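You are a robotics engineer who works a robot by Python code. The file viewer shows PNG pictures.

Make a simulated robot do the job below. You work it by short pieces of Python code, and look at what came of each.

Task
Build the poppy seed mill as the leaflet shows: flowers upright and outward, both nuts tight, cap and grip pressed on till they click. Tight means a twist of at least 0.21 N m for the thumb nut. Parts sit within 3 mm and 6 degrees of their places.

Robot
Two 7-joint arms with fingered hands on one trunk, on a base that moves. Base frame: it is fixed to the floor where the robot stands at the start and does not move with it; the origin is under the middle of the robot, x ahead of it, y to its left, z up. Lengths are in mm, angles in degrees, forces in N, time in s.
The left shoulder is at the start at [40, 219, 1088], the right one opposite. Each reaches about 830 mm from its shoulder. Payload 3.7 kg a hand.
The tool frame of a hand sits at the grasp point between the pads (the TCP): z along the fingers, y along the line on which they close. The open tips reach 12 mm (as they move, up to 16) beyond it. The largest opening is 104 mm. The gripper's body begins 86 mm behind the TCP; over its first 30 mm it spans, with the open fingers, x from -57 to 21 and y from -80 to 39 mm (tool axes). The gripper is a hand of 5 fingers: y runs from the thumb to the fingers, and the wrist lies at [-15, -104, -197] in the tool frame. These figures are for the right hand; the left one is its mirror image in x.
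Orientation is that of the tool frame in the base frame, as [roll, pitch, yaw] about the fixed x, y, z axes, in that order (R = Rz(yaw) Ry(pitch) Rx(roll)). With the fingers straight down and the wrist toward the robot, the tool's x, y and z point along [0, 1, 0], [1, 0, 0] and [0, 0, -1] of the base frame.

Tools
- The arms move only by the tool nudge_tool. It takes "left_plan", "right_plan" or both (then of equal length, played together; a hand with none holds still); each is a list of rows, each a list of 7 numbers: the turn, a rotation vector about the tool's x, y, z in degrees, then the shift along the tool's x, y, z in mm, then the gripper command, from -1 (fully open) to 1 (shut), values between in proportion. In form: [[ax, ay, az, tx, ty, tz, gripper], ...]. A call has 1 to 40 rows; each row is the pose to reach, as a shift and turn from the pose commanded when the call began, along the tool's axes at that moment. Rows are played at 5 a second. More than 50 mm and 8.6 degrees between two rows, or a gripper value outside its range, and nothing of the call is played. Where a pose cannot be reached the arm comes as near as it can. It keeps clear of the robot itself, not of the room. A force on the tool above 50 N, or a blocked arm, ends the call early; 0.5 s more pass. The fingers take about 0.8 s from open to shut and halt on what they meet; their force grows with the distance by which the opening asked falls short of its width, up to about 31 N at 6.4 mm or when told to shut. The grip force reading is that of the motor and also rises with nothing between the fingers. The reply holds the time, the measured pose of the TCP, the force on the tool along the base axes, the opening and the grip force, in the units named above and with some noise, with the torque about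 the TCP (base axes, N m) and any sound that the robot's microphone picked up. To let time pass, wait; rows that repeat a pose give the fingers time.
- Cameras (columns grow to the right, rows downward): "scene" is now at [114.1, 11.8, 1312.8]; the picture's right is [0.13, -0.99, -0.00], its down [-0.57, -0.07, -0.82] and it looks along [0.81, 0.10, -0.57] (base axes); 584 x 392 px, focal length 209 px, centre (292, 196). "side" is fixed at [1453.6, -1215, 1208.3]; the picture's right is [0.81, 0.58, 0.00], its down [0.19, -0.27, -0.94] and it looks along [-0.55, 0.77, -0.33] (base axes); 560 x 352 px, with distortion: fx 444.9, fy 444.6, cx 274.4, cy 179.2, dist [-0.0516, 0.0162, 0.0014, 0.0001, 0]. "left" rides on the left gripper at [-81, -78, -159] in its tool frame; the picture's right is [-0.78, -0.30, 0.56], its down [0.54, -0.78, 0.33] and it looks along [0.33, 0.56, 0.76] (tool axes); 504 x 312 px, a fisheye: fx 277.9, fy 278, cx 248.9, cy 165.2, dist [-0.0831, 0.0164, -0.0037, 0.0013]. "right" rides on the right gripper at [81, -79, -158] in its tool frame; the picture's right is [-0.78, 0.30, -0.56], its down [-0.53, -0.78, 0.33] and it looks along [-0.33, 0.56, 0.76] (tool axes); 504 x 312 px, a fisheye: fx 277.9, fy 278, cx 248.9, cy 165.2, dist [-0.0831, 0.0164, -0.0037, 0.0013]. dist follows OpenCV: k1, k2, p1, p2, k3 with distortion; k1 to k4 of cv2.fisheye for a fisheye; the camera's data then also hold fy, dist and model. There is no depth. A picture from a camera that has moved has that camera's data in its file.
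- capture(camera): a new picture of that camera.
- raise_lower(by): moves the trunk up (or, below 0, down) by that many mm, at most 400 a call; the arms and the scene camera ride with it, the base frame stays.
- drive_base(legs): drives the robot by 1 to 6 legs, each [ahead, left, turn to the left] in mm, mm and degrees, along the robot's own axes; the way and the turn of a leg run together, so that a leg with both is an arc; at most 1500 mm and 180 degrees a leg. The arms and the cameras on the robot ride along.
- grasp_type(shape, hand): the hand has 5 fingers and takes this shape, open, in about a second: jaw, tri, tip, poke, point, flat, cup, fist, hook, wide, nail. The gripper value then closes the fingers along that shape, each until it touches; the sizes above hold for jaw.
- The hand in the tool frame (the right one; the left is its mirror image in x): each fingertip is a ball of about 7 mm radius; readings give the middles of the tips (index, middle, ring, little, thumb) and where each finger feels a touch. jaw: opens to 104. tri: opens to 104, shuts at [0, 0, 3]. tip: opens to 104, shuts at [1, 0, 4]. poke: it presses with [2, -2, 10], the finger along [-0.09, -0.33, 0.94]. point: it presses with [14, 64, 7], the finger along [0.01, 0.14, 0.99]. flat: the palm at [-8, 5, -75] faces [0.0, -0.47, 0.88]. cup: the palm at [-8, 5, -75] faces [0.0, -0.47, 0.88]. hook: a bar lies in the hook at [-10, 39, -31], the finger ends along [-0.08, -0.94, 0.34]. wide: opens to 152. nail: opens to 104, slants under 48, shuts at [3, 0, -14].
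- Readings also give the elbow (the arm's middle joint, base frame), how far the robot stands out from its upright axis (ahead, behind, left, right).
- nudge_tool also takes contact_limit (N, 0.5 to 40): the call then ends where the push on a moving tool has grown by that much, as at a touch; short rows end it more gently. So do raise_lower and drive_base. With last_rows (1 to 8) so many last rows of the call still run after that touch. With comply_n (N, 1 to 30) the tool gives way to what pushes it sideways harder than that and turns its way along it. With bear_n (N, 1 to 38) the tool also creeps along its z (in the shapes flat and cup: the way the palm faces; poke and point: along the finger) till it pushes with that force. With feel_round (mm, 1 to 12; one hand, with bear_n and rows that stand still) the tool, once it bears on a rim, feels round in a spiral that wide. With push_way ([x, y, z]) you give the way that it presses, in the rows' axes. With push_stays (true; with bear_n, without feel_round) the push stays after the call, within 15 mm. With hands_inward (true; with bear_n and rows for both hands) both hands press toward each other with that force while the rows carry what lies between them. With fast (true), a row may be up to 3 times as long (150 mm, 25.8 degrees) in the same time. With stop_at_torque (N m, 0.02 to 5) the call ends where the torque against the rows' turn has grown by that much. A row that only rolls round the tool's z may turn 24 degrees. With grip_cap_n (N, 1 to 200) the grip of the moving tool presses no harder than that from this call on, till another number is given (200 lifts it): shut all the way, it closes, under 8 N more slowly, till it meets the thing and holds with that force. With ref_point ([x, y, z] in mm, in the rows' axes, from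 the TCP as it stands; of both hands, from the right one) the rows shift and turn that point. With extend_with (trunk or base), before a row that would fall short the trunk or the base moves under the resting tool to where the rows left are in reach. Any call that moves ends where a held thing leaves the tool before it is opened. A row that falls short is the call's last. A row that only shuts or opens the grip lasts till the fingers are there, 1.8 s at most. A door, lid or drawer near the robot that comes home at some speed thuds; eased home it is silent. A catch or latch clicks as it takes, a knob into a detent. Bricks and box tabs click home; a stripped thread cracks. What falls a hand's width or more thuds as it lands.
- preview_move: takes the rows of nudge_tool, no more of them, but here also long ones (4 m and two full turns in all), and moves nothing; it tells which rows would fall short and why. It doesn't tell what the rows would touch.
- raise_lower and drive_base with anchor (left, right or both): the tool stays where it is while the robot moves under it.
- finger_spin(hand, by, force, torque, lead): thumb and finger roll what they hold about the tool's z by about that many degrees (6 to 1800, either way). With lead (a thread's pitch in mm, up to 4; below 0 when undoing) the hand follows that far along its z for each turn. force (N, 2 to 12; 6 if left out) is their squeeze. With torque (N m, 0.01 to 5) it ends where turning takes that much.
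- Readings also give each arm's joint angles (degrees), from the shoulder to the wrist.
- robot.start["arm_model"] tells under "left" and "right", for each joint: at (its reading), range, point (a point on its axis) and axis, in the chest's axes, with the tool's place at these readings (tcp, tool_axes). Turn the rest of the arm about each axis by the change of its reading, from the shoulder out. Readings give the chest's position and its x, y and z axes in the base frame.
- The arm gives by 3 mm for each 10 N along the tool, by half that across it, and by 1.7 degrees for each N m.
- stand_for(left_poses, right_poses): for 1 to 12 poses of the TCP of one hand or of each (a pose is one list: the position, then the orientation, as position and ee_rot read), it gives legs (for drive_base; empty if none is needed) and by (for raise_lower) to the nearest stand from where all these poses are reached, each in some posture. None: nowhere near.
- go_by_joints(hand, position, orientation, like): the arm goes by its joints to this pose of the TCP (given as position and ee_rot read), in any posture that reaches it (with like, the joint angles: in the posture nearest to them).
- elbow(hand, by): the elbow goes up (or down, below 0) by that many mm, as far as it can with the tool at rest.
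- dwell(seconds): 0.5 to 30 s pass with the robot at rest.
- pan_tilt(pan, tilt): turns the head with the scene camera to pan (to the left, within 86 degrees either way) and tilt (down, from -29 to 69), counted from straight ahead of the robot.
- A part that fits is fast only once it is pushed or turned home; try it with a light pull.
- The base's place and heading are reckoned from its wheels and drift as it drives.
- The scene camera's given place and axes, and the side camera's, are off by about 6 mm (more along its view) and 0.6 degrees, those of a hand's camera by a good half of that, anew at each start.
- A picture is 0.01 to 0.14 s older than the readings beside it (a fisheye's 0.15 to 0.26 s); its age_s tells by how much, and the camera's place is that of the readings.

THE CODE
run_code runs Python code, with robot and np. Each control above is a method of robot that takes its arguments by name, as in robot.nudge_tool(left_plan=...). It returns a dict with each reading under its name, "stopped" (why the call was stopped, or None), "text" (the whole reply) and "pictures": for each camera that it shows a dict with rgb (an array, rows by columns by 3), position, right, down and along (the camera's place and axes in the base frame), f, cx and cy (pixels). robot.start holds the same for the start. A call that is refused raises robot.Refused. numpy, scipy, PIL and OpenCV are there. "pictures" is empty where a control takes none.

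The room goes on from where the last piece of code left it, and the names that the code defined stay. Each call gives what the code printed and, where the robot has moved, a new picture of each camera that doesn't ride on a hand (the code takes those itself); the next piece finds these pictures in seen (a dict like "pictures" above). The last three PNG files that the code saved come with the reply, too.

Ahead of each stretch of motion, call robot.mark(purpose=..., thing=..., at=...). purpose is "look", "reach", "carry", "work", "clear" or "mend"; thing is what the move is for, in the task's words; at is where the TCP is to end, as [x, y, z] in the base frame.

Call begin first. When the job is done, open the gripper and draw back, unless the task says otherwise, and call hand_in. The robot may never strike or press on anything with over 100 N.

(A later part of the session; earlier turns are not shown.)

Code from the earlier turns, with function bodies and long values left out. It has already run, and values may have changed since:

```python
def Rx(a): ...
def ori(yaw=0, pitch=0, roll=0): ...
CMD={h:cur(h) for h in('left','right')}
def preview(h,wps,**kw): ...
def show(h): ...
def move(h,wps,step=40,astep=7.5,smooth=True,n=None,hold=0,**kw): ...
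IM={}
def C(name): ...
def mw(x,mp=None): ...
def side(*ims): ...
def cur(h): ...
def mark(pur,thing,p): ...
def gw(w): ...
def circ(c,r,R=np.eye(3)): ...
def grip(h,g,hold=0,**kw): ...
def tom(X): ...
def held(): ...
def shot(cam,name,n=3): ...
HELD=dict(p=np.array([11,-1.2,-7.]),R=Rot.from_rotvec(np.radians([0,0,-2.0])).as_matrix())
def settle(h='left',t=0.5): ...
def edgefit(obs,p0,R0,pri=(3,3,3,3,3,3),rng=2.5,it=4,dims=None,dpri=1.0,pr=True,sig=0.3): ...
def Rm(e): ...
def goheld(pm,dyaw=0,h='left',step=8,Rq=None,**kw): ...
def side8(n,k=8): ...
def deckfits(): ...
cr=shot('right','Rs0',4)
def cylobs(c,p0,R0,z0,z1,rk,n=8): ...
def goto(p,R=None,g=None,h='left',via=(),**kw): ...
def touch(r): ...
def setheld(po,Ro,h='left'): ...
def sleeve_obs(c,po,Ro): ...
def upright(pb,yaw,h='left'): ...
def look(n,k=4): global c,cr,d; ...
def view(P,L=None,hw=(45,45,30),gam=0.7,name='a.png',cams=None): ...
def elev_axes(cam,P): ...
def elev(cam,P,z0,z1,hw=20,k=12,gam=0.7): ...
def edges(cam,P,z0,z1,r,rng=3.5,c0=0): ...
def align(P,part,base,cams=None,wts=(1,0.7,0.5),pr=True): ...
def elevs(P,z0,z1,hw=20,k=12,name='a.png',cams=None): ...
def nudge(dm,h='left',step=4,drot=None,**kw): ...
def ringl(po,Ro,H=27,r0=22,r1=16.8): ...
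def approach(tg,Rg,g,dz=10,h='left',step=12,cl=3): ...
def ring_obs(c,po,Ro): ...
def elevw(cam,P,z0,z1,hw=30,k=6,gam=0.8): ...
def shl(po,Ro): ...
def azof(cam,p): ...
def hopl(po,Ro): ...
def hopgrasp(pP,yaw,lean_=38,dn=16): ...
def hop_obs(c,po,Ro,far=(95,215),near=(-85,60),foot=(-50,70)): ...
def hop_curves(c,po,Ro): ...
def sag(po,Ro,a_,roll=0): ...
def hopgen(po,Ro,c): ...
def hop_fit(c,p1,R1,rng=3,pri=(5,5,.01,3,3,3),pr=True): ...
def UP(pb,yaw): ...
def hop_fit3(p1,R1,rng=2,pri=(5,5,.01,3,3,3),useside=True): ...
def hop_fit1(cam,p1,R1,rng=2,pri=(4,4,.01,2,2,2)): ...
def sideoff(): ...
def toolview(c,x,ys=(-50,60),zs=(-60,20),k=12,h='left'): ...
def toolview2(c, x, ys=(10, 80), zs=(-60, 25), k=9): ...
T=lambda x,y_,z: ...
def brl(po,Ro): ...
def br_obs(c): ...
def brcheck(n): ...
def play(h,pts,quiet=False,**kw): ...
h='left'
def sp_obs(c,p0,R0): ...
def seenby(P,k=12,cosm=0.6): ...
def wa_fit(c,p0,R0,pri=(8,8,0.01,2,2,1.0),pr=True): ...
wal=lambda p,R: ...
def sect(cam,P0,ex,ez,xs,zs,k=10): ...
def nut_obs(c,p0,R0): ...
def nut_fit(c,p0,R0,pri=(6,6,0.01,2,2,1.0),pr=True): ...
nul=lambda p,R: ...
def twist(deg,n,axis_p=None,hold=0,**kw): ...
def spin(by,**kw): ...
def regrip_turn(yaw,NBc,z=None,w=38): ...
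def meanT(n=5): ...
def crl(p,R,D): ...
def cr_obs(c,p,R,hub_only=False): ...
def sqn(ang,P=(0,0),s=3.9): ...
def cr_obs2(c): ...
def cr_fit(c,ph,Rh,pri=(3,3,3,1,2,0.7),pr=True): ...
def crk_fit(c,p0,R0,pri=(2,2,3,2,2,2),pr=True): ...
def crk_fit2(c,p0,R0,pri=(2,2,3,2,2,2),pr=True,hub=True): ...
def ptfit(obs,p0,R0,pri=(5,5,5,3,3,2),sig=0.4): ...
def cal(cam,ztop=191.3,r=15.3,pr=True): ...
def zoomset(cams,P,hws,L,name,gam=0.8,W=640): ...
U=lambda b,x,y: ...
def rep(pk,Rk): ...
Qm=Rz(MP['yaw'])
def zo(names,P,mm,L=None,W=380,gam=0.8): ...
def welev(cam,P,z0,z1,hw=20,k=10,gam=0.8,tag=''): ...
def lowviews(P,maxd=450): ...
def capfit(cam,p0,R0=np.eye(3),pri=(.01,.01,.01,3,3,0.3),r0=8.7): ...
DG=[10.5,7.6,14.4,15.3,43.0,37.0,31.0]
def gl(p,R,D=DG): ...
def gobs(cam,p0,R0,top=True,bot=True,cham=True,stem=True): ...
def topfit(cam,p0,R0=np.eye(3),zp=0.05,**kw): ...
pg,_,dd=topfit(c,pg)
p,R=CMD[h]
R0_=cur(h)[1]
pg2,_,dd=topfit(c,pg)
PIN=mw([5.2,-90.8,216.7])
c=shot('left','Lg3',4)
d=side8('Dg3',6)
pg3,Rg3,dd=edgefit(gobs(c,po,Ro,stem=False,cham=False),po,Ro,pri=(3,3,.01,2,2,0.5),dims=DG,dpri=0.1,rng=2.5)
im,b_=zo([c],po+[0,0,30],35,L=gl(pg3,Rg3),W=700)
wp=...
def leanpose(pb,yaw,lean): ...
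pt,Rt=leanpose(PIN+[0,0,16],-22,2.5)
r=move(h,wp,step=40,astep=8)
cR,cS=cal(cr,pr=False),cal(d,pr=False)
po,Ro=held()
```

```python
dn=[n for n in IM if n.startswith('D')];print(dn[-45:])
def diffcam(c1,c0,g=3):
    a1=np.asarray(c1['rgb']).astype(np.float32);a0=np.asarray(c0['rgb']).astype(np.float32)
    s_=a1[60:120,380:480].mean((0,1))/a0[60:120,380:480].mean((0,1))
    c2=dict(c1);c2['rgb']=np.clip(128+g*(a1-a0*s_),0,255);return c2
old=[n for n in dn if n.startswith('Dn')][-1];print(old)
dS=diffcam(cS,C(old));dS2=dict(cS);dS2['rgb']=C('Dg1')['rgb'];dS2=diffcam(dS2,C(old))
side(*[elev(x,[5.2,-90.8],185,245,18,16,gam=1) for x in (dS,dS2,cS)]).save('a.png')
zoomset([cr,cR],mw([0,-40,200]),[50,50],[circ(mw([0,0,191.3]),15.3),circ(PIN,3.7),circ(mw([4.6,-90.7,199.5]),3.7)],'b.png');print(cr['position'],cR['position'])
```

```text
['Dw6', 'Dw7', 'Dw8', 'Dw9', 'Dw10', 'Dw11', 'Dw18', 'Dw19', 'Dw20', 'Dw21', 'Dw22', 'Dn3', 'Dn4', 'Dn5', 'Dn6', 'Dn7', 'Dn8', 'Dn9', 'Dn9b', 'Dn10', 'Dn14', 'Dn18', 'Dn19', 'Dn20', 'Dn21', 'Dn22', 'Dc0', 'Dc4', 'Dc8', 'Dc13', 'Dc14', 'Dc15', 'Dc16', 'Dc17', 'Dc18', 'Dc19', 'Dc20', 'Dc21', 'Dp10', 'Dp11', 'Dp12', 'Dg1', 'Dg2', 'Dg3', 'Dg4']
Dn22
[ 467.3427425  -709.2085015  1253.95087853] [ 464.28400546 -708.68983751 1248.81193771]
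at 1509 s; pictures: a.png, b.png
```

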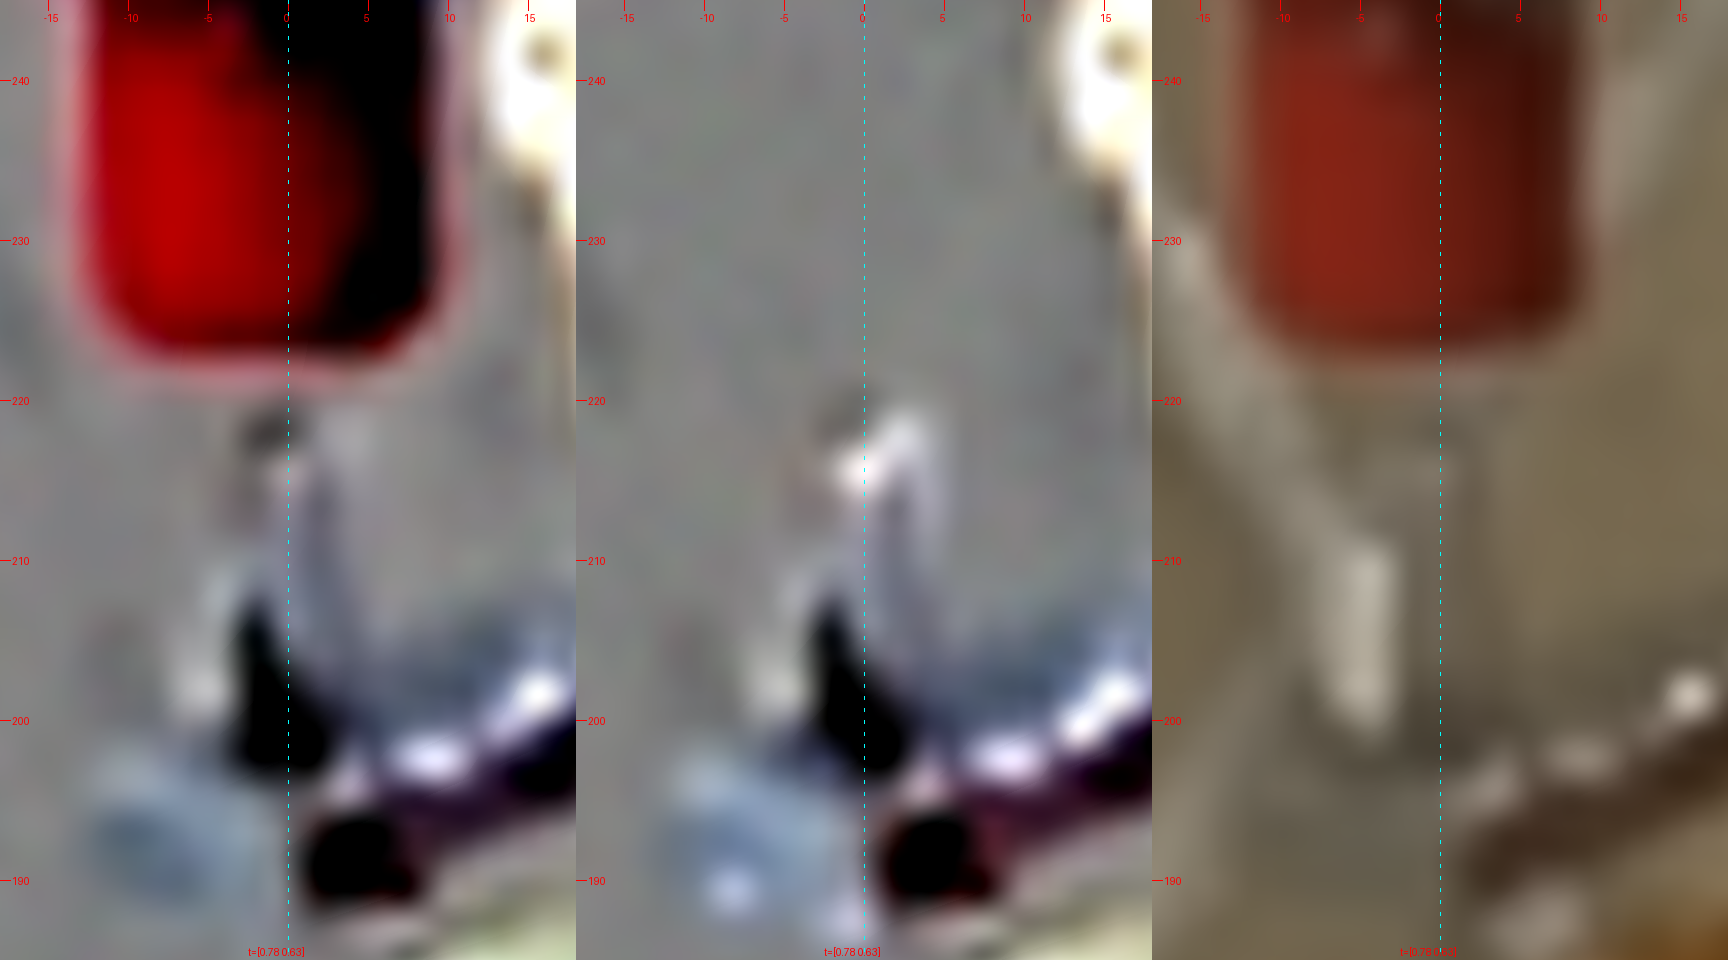

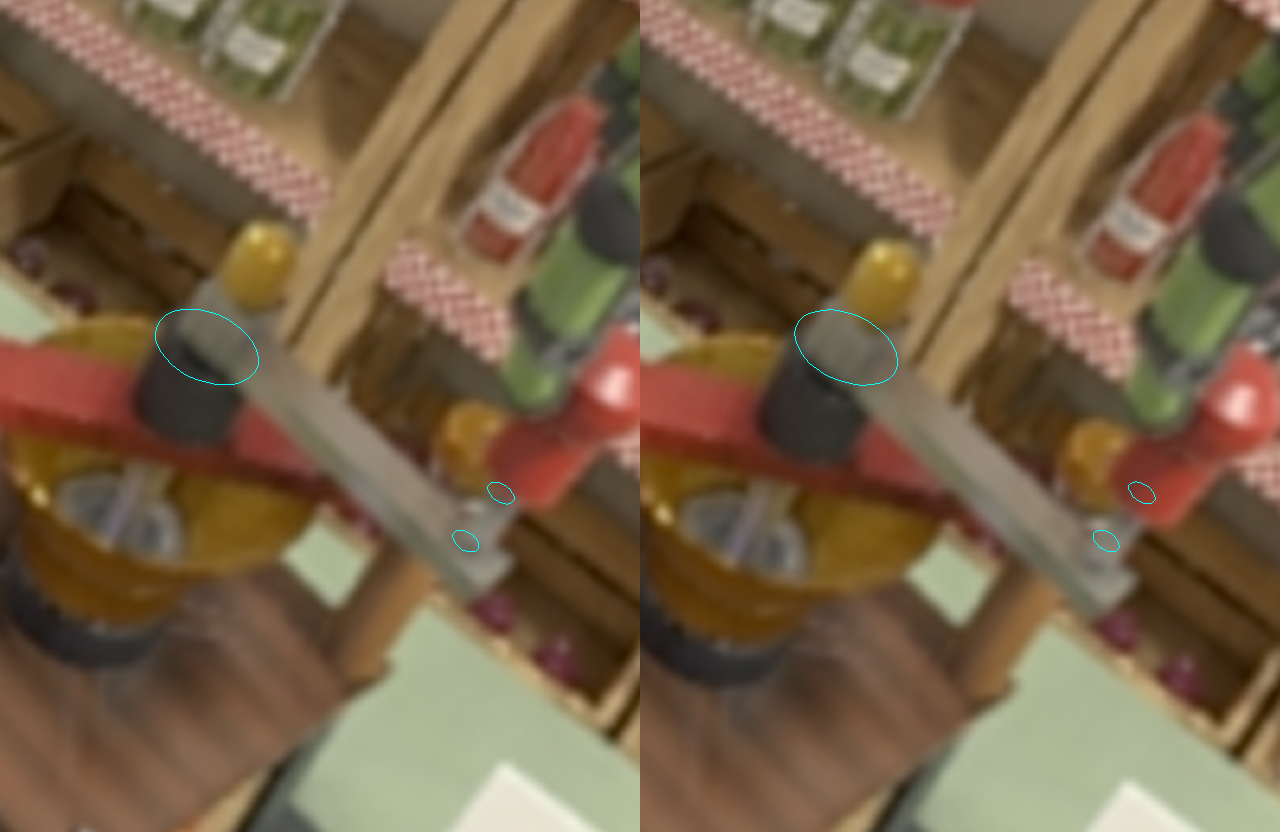

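```python
r=nudge([1.0,0.2,-4.5],step=2.5,contact_limit=2,hold=1);settle(h,0.5);show(h)
look('g5');cS=cal(d,pr=False)
po,Ro=held();print(tom(po))
side(*[elev(x,[5.2,-90.8],185,250,16,15,gam=g_) for x,g_ in ((c,.8),(cr,.8),(cS,.8),(diffcam(cS,C(old)),1))]).save('a.png')
```

```text
left t 1512.4 pos [ 823.4 -683.9 1053.4] err [-0.4  1.7 -7.5] rot err [-0.   0.3  0.1] F [-0.2  0.5 -0.7] T [-0.03  0.01 -0.02] w 23.7 gf 8.0 q [94.2, 6.2, -87.2, 63.0, 58.9, -77.0, 59.9]
left t 1513.0 pos [ 823.4 -683.8 1053.2] err [-0.3  1.8 -7.6] rot err [0.  0.3 0.1] F [-0.2 -0.1 -1.1] T [ 0.01 -0.    0.  ] w 23.7 gf 7.8 q [94.2, 6.2, -87.2, 63.0, 58.9, -77.0, 59.8]
[  5.27010512 -88.96262957 220.57728907]
at 1514 s; pictures: scene, side, a.png
```

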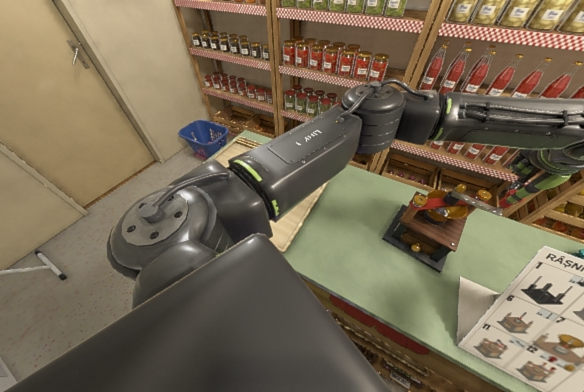

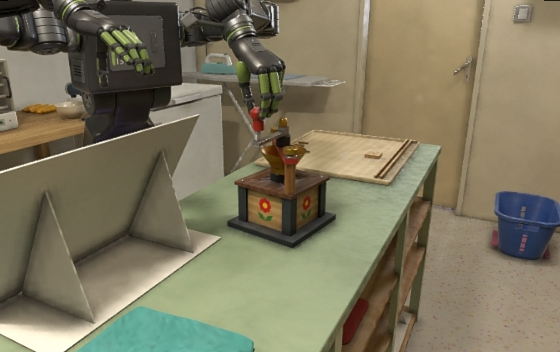

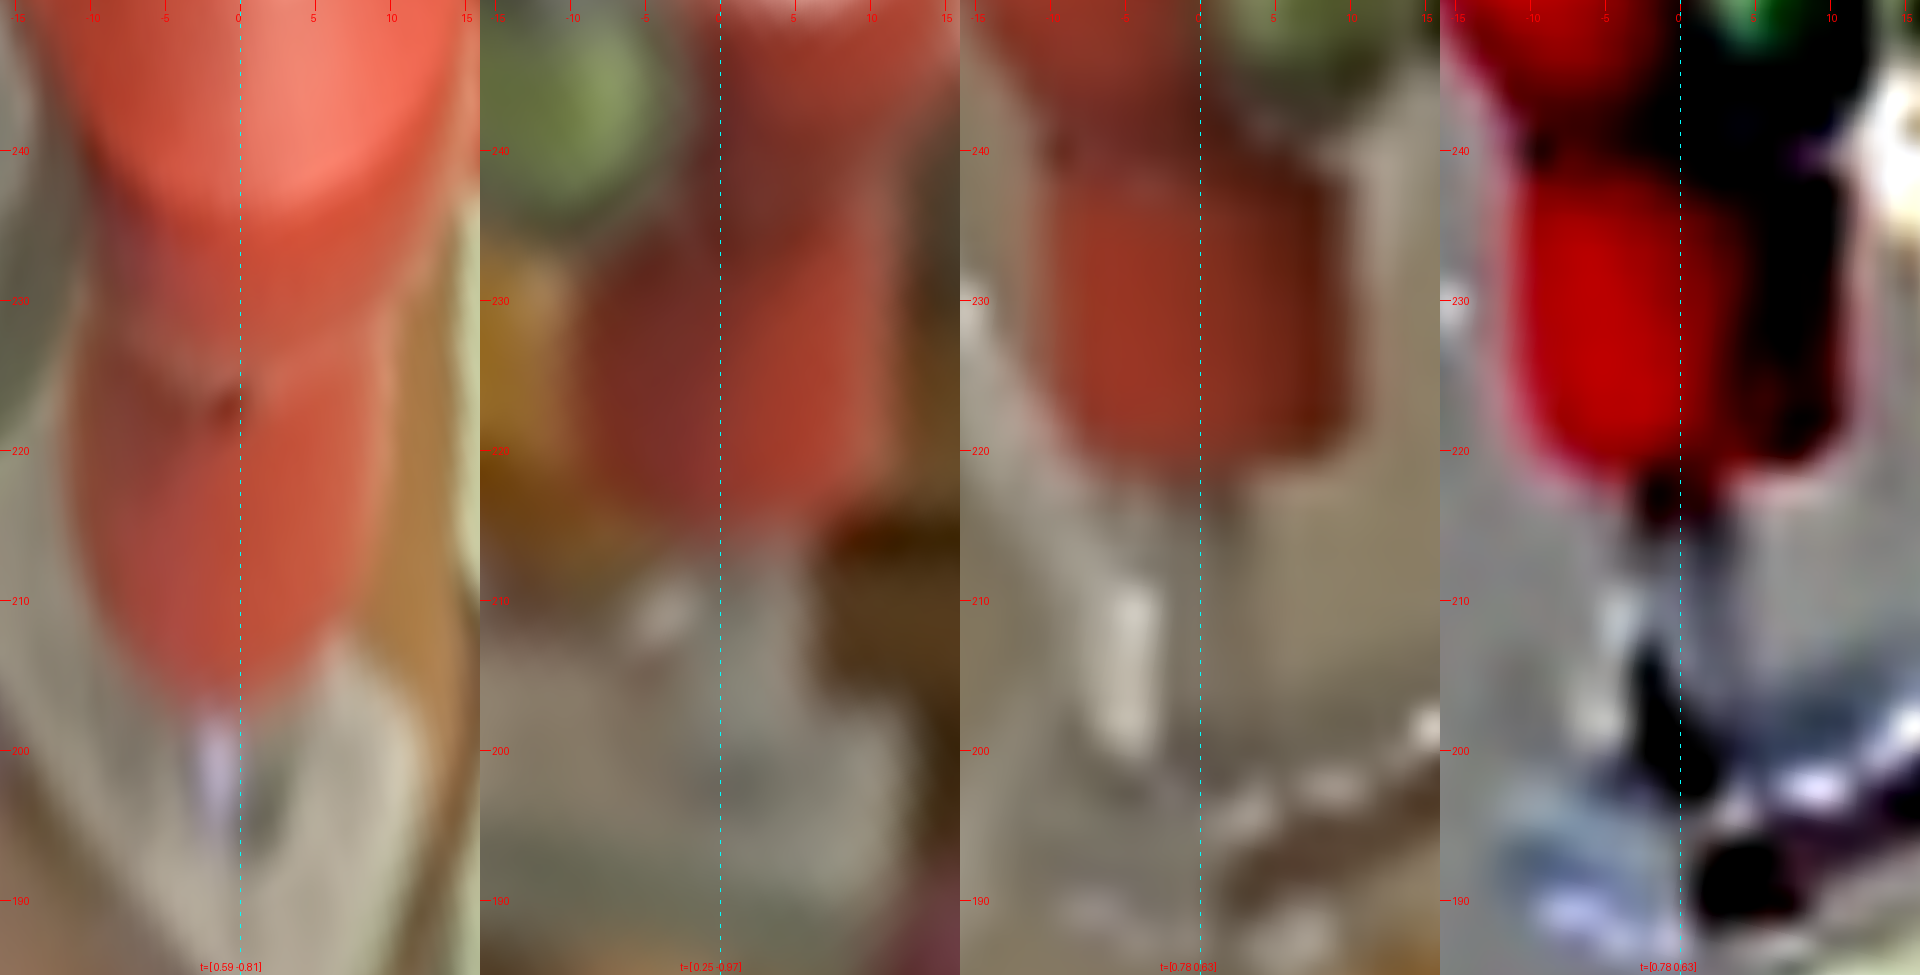

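```python
p,R=CMD[h]
r=move(h,[(p+Qm@[0.3,-1.2,-1.2],R),(p+Qm@[0.3,-1.2,-5],R),(p+Qm@[0.3,-0.5,-24],R)],step=1.6,smooth=False,contact_limit=2.5,hold=1);print(r['stopped']);settle(h,0.5);show(h);touch(r)
look('g6');cS=cal(d,pr=False)
po,Ro=held();print(tom(po))
side(*[elev(x,[5.2,-90.8],180,250,16,15,gam=g_) for x,g_ in ((c,.8),(cr,.8),(cS,.8),(diffcam(cS,C(old)),1))]).save('a.png')
```

```text
left t 1519.9 pos [ 824.1 -684.6 1031.1] err [ 0.1  1.6 -5.7] rot err [-0.1  0.4 -0. ] F [-0.4 -0.5  1.3] T [-0.03 -0.   -0.01] w 23.6 gf 8.1 q [92.2, 6.2, -88.9, 63.1, 57.6, -74.8, 61.3]
None
left t 1520.5 pos [ 824.1 -684.5 1031. ] err [ 0.1  1.7 -5.9] rot err [-0.   0.4  0. ] F [0.8 0.9 1.7] T [-0.04 -0.01 -0.02] w 23.7 gf 8.0 q [92.1, 6.2, -88.9, 63.1, 57.6, -74.8, 61.3]
['left_touch: [[-7.9, 15.5, 4.9], [5.3, 12.9, 5.5], -, -, [-1.2, -14.8, 4.3]]'] [[-8.6, 19.6, 3.3], [7.7, 17.7, 3.7], [0.2, -19.7, 3.1]]
[  6.05461661 -89.45116961 198.30824581]
at 1522 s; pictures: scene, side, a.png
```

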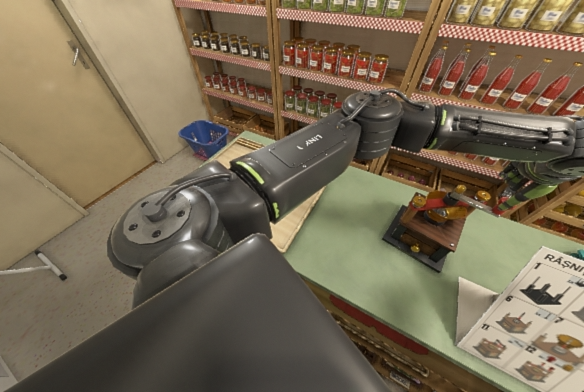

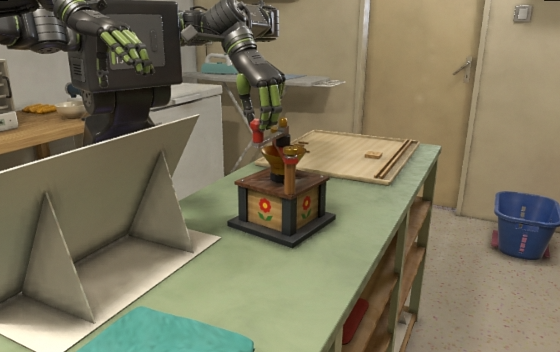

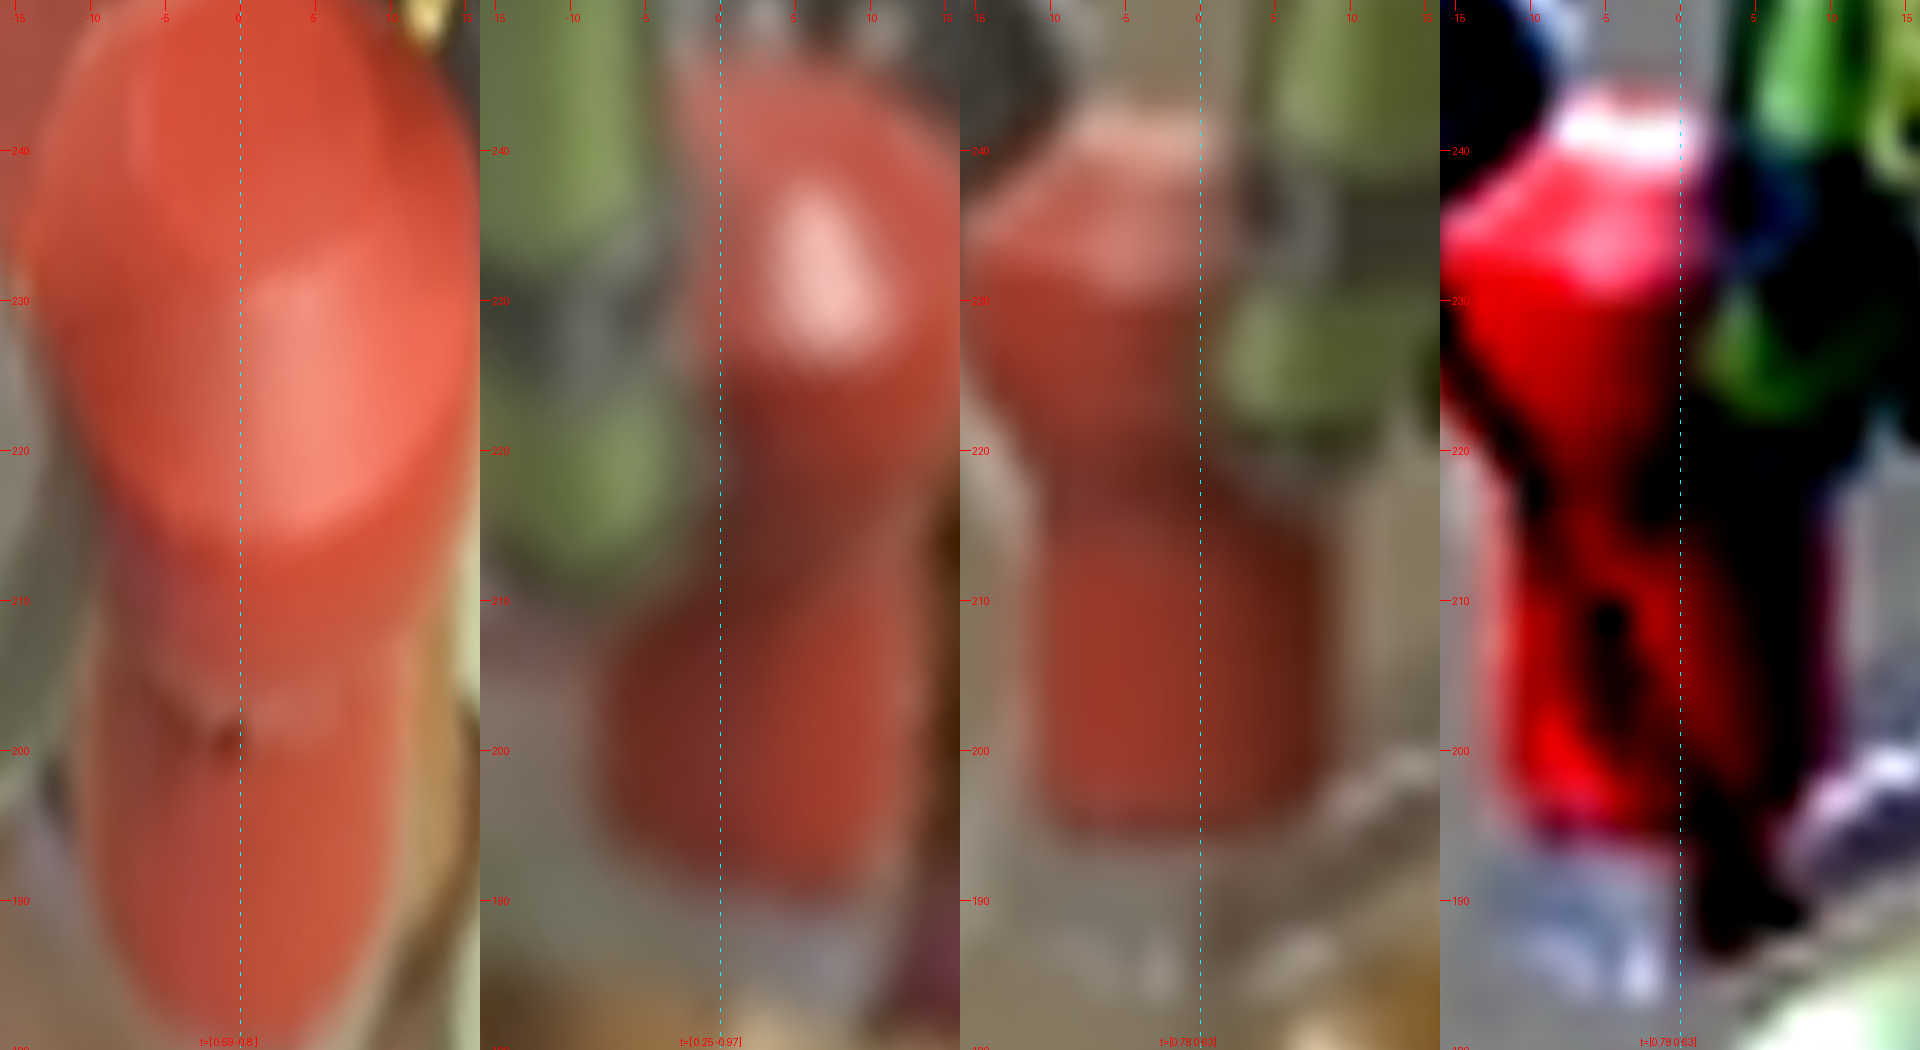

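```python
mark('work','grip',cur(h)[0]-[0,0,4])
p,R=CMD[h];ax=held()[1][:,2]
r=play(h,[(p,R,1)]*8,bear_n=12,grip_cap_n=14,push_way=[float(x) for x in R.T@(-ax)]);print(r['stopped'],[l for l in r['text'].split('\n') if 'mean' in l or 'heard' in l]);touch(r)
look('g7');cS=cal(d,pr=False)
po,Ro=held();print(tom(po))
side(*[elev(x,[5.2,-90.8],175,250,20,14,gam=g_) for x,g_ in ((c,.8),(cr,.8),(cS,.8))]).save('a.png')
bs=zoomset([c,cr,cS],mw([0,-45,205]),[110,60,36],[],'b.png')
```

```text
left t 1523.8 pos [ 823.7 -687.1 1024.8] err [0. 0. 0.] rot err [0. 0. 0.] F [-0.1 -2.7 10.5] T [ 0.01  0.03 -0.01] w 23.9 gf 13.9 q [91.5, 6.2, -89.0, 63.2, 57.0, -74.1, 61.6]
  | heard: snap, pop
None ['left_mean force: [0.64, -2.48, 8.29]', 'right_mean force: [0.16, 0.09, -0.01]', 'heard: snap, pop']
['left_touch: [[-7.0, 15.6, 3.5], [7.0, 12.7, 4.0], -, -, [-1.9, -14.5, 3.8]]'] [[-8.9, 20.0, 4.1], [8.9, 17.4, 4.2], [-0.4, -18.9, 3.4]]
[  6.49017594 -92.25577944 192.11351997]
at 1525 s; pictures: scene, side, a.png, b.png
```

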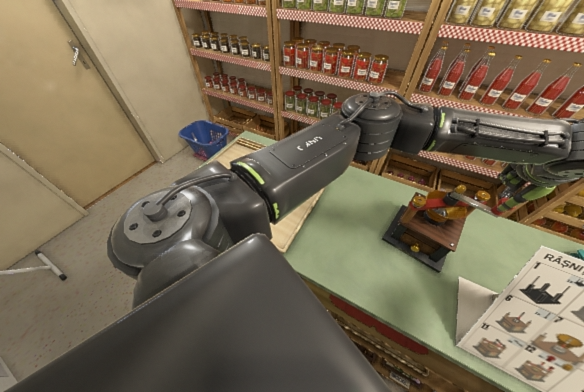

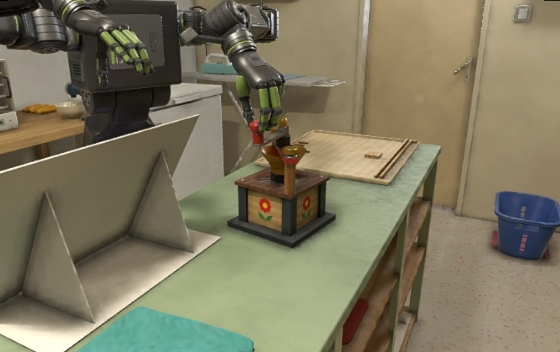

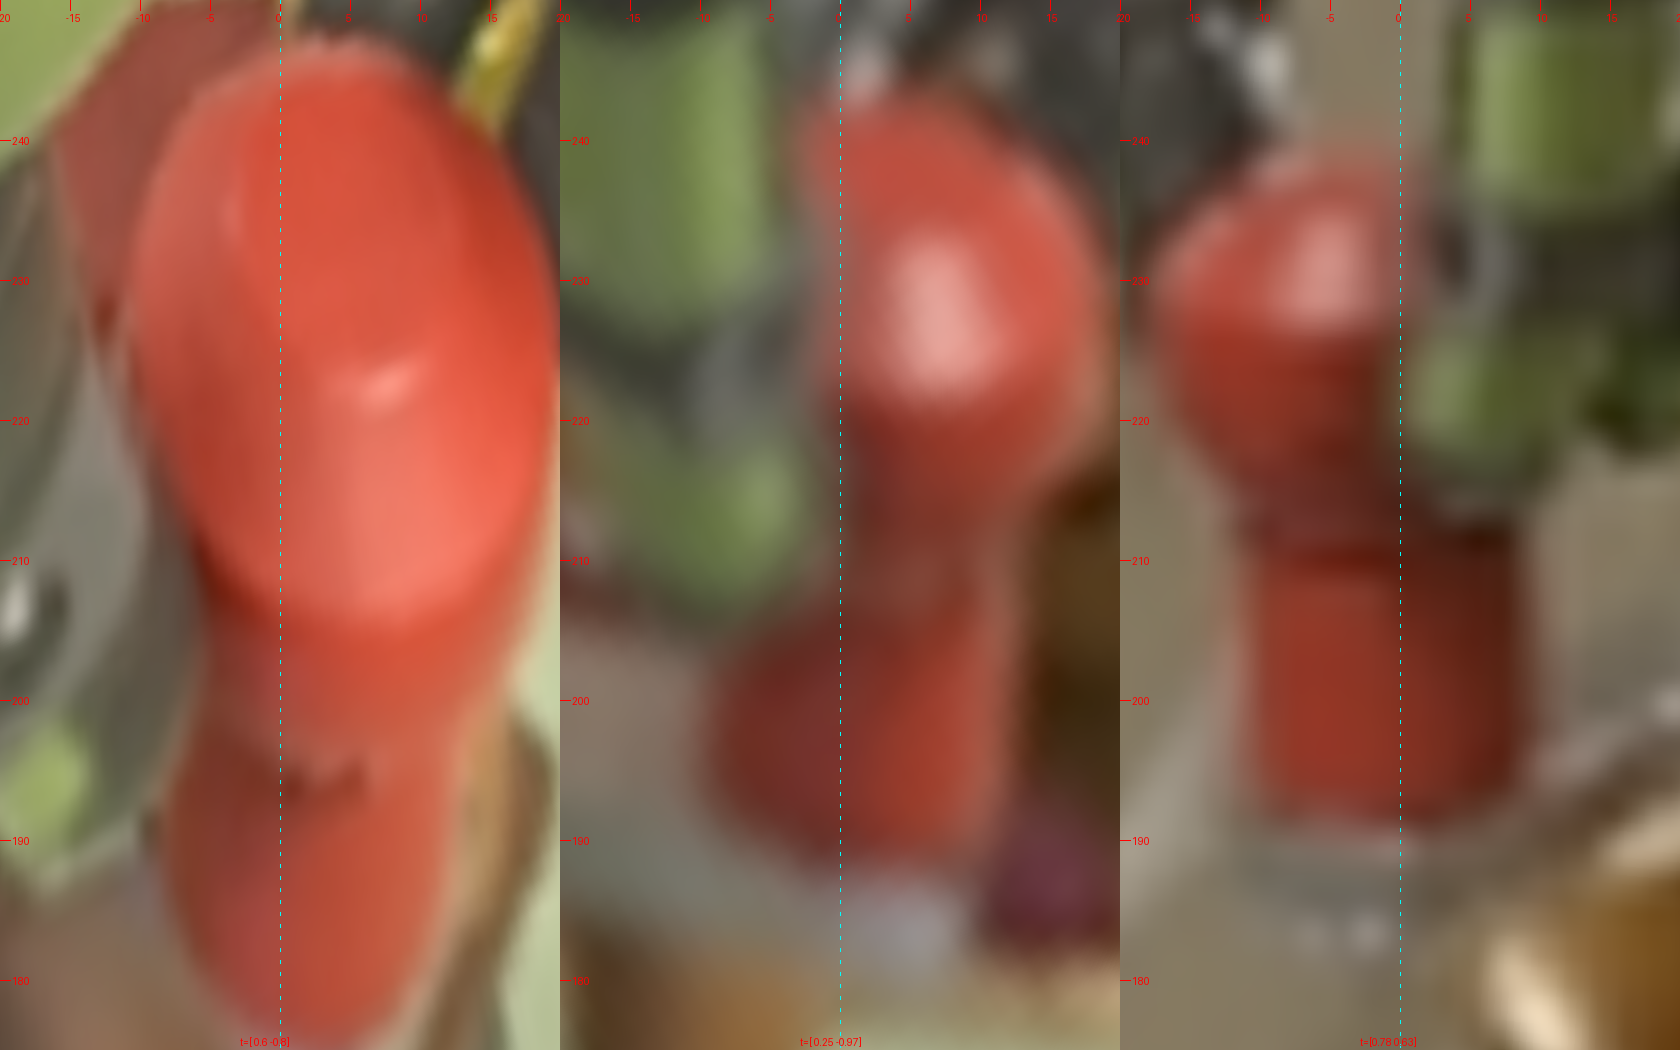

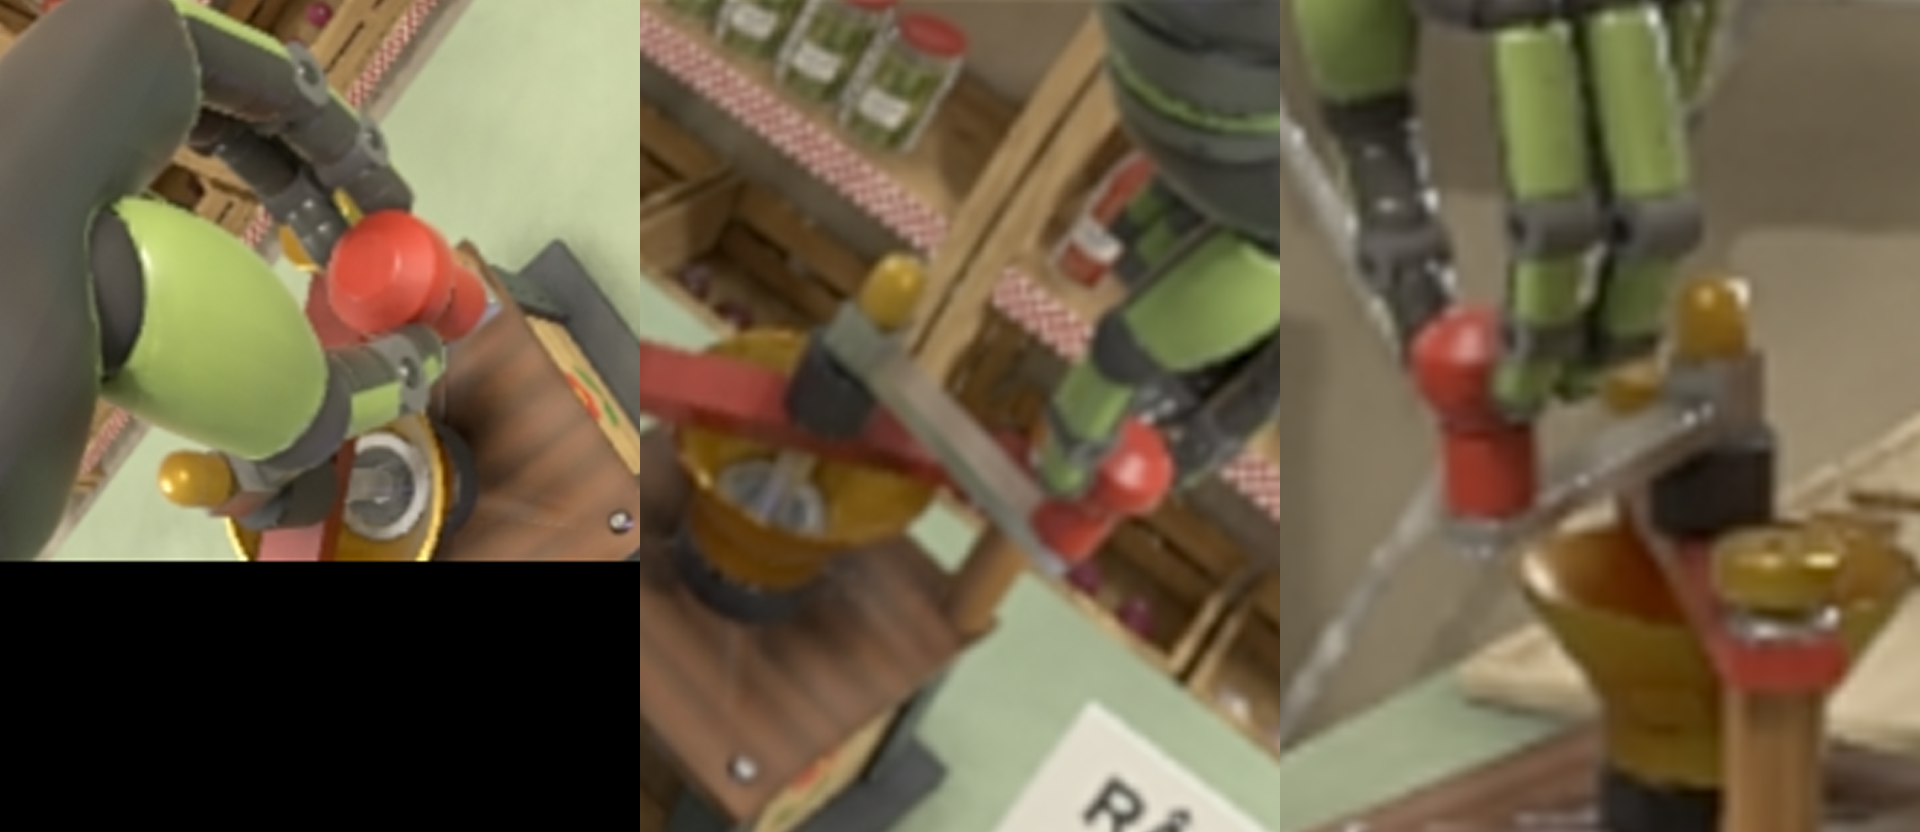

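```python
p,R=CMD[h]
pts=[(p+Qm@[0,y_,z_],R,1) for y_,z_ in ((0.5,3),(1,6),(1.5,9),(2,12),(2,14),(2,14),(2,14),(2,14))]
r=play(h,pts,contact_limit=14);print(r['stopped'],[l for l in r['text'].split('\n') if 'mean' in l or 'heard' in l]);touch(r)
look('g8');cS=cal(d,pr=False)
po,Ro=held();print(tom(po))
side(*[elev(x,[5.2,-90.8],175,250,20,12,gam=g_) for x,g_ in ((cr,.8),(cS,.8))],*[elev(C(n),[0,0],175,250,14,12,gam=.8) for n in ('Dp12','Dg7','Dg8')]).save('a.png')
bs=zoomset([c,cr,cS],mw([0,-45,205]),[110,60,36],[],'b.png')
```

```text
left t 1528.7 pos [ 825.4 -683.  1032.5] err [ 1.3  2.1 -6.3] rot err [0.4 0.2 0.3] F [-0.7 -1.5 -1.1] T [0.01 0.02 0.02] w 22.8 gf 14.2 q [92.1, 6.7, -88.4, 63.7, 57.4, -75.2, 61.2]
None ['left_mean force: [-0.18, -1.87, -0.31]', 'right_mean force: [-0.05, -0.19, 0.03]']
['left_touch: [[-8.0, 14.5, 4.2], [6.1, 13.1, 3.6], -, -, [-0.9, -14.8, 4.4]]'] [[-9.1, 19.4, 4.4], [7.3, 17.3, 4.2], [-0.2, -19.8, 3.8]]
[  7.13218234 -87.87908234 199.87352655]
at 1530 s; pictures: scene, side, a.png, b.png
```

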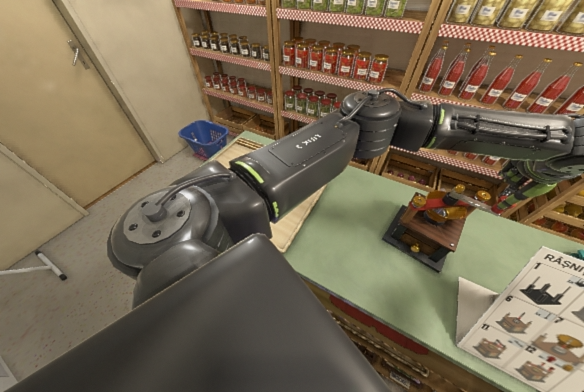

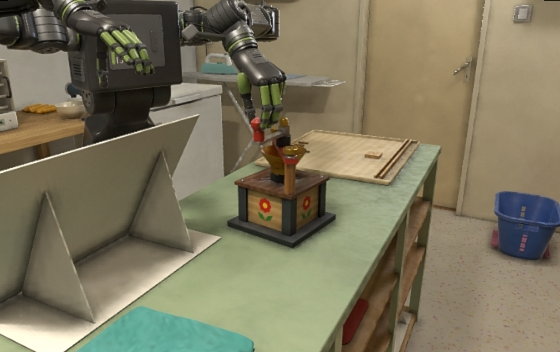

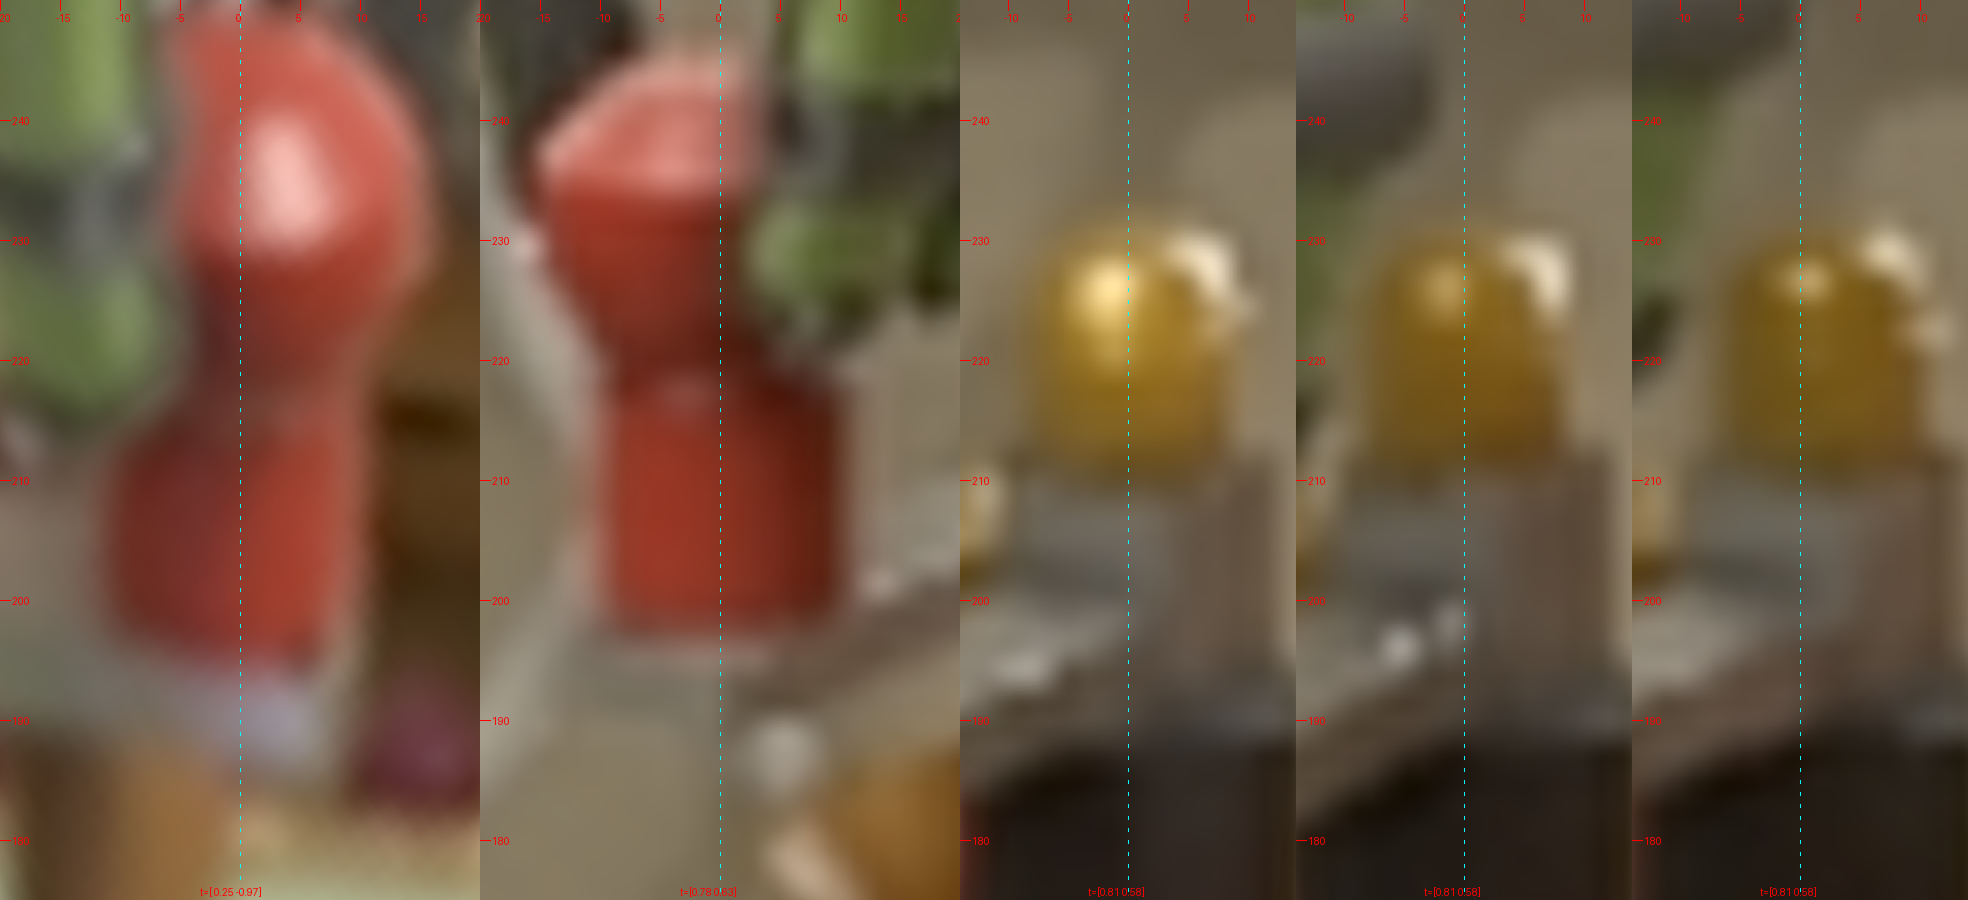

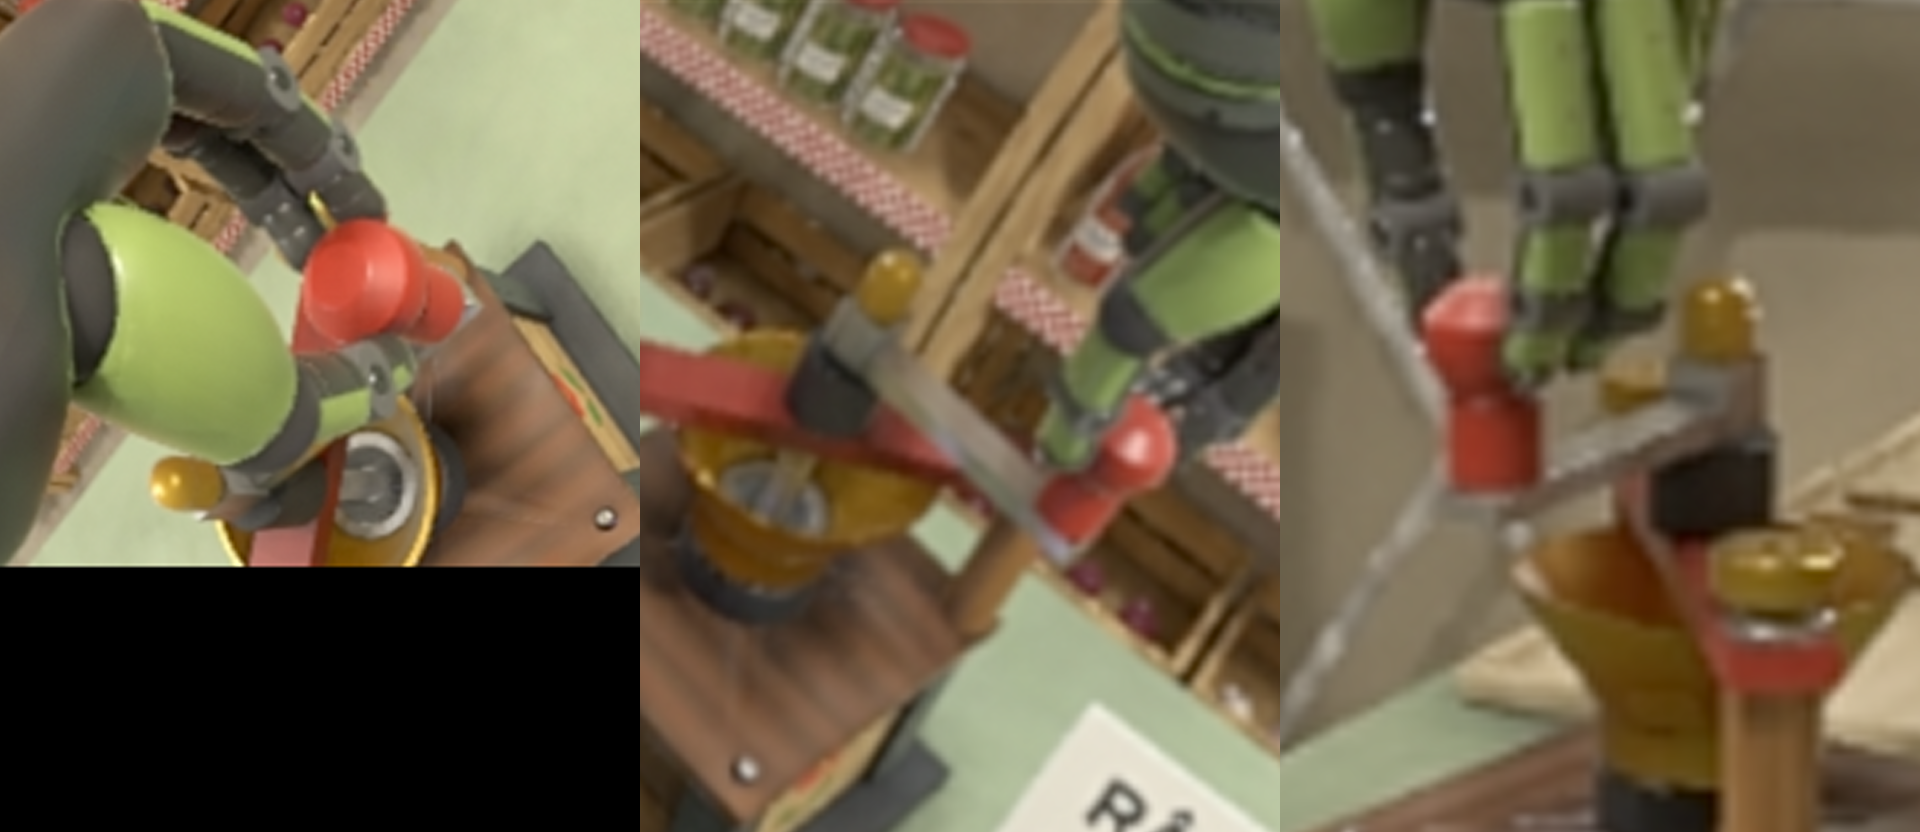

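```python
p,R=CMD[h]
pts=[(p+Qm@[-1.5*k_/6,-0.6,1.3*k_],R,1) for k_ in (1,2,3,4,5,6,6,6,6)]
r=play(h,pts,contact_limit=3);print(r['stopped'],[l for l in r['text'].split('\n') if 'mean' in l or 'heard' in l]);touch(r)
look('g9');cS=cal(d,pr=False)
po,Ro=held();print(tom(po))
side(*[elev(x,[5.2,-90.8],175,255,20,12,gam=g_) for x,g_ in ((cr,.8),(cS,.8))],*[elev(C(n),[0,0],175,255,14,12,gam=.8) for n in ('Dp12','Dg8','Dg9')]).save('a.png')
bs=zoomset([c,cr,cS],mw([0,-45,205]),[110,60,36],[],'b.png')
```

```text
left t 1533.8 pos [ 823.6 -682.3 1037.2] err [-0.5  2.8 -1.6] rot err [0.3 0.1 0.2] F [ 1.1  0.4 -1.5] T [-0.04 -0.04 -0.04] w 22.3 gf 13.8 q [92.4, 6.8, -88.1, 64.3, 57.4, -75.8, 61.3]
  | stopped in row 7 (left hand): the force on the tool changed by as much as was asked; the commanded pose now lies on the row's line, as far along as the tool got
stopped in row 7 (left hand): the force on the tool changed by as much as was asked; the commanded pose now lies on the row's line, as far along as the tool got []
['left_touch: [[-7.9, 15.5, 3.9], [6.7, 13.0, 3.6], -, -, [0.1, -15.0, 3.3]]'] [[-9.1, 19.4, 4.4], [9.4, 17.3, 3.9], [1.8, -20.2, 3.6]]
[  5.02972999 -87.34469216 204.41273983]
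at 1535 s; pictures: scene, side, a.png, b.png
```

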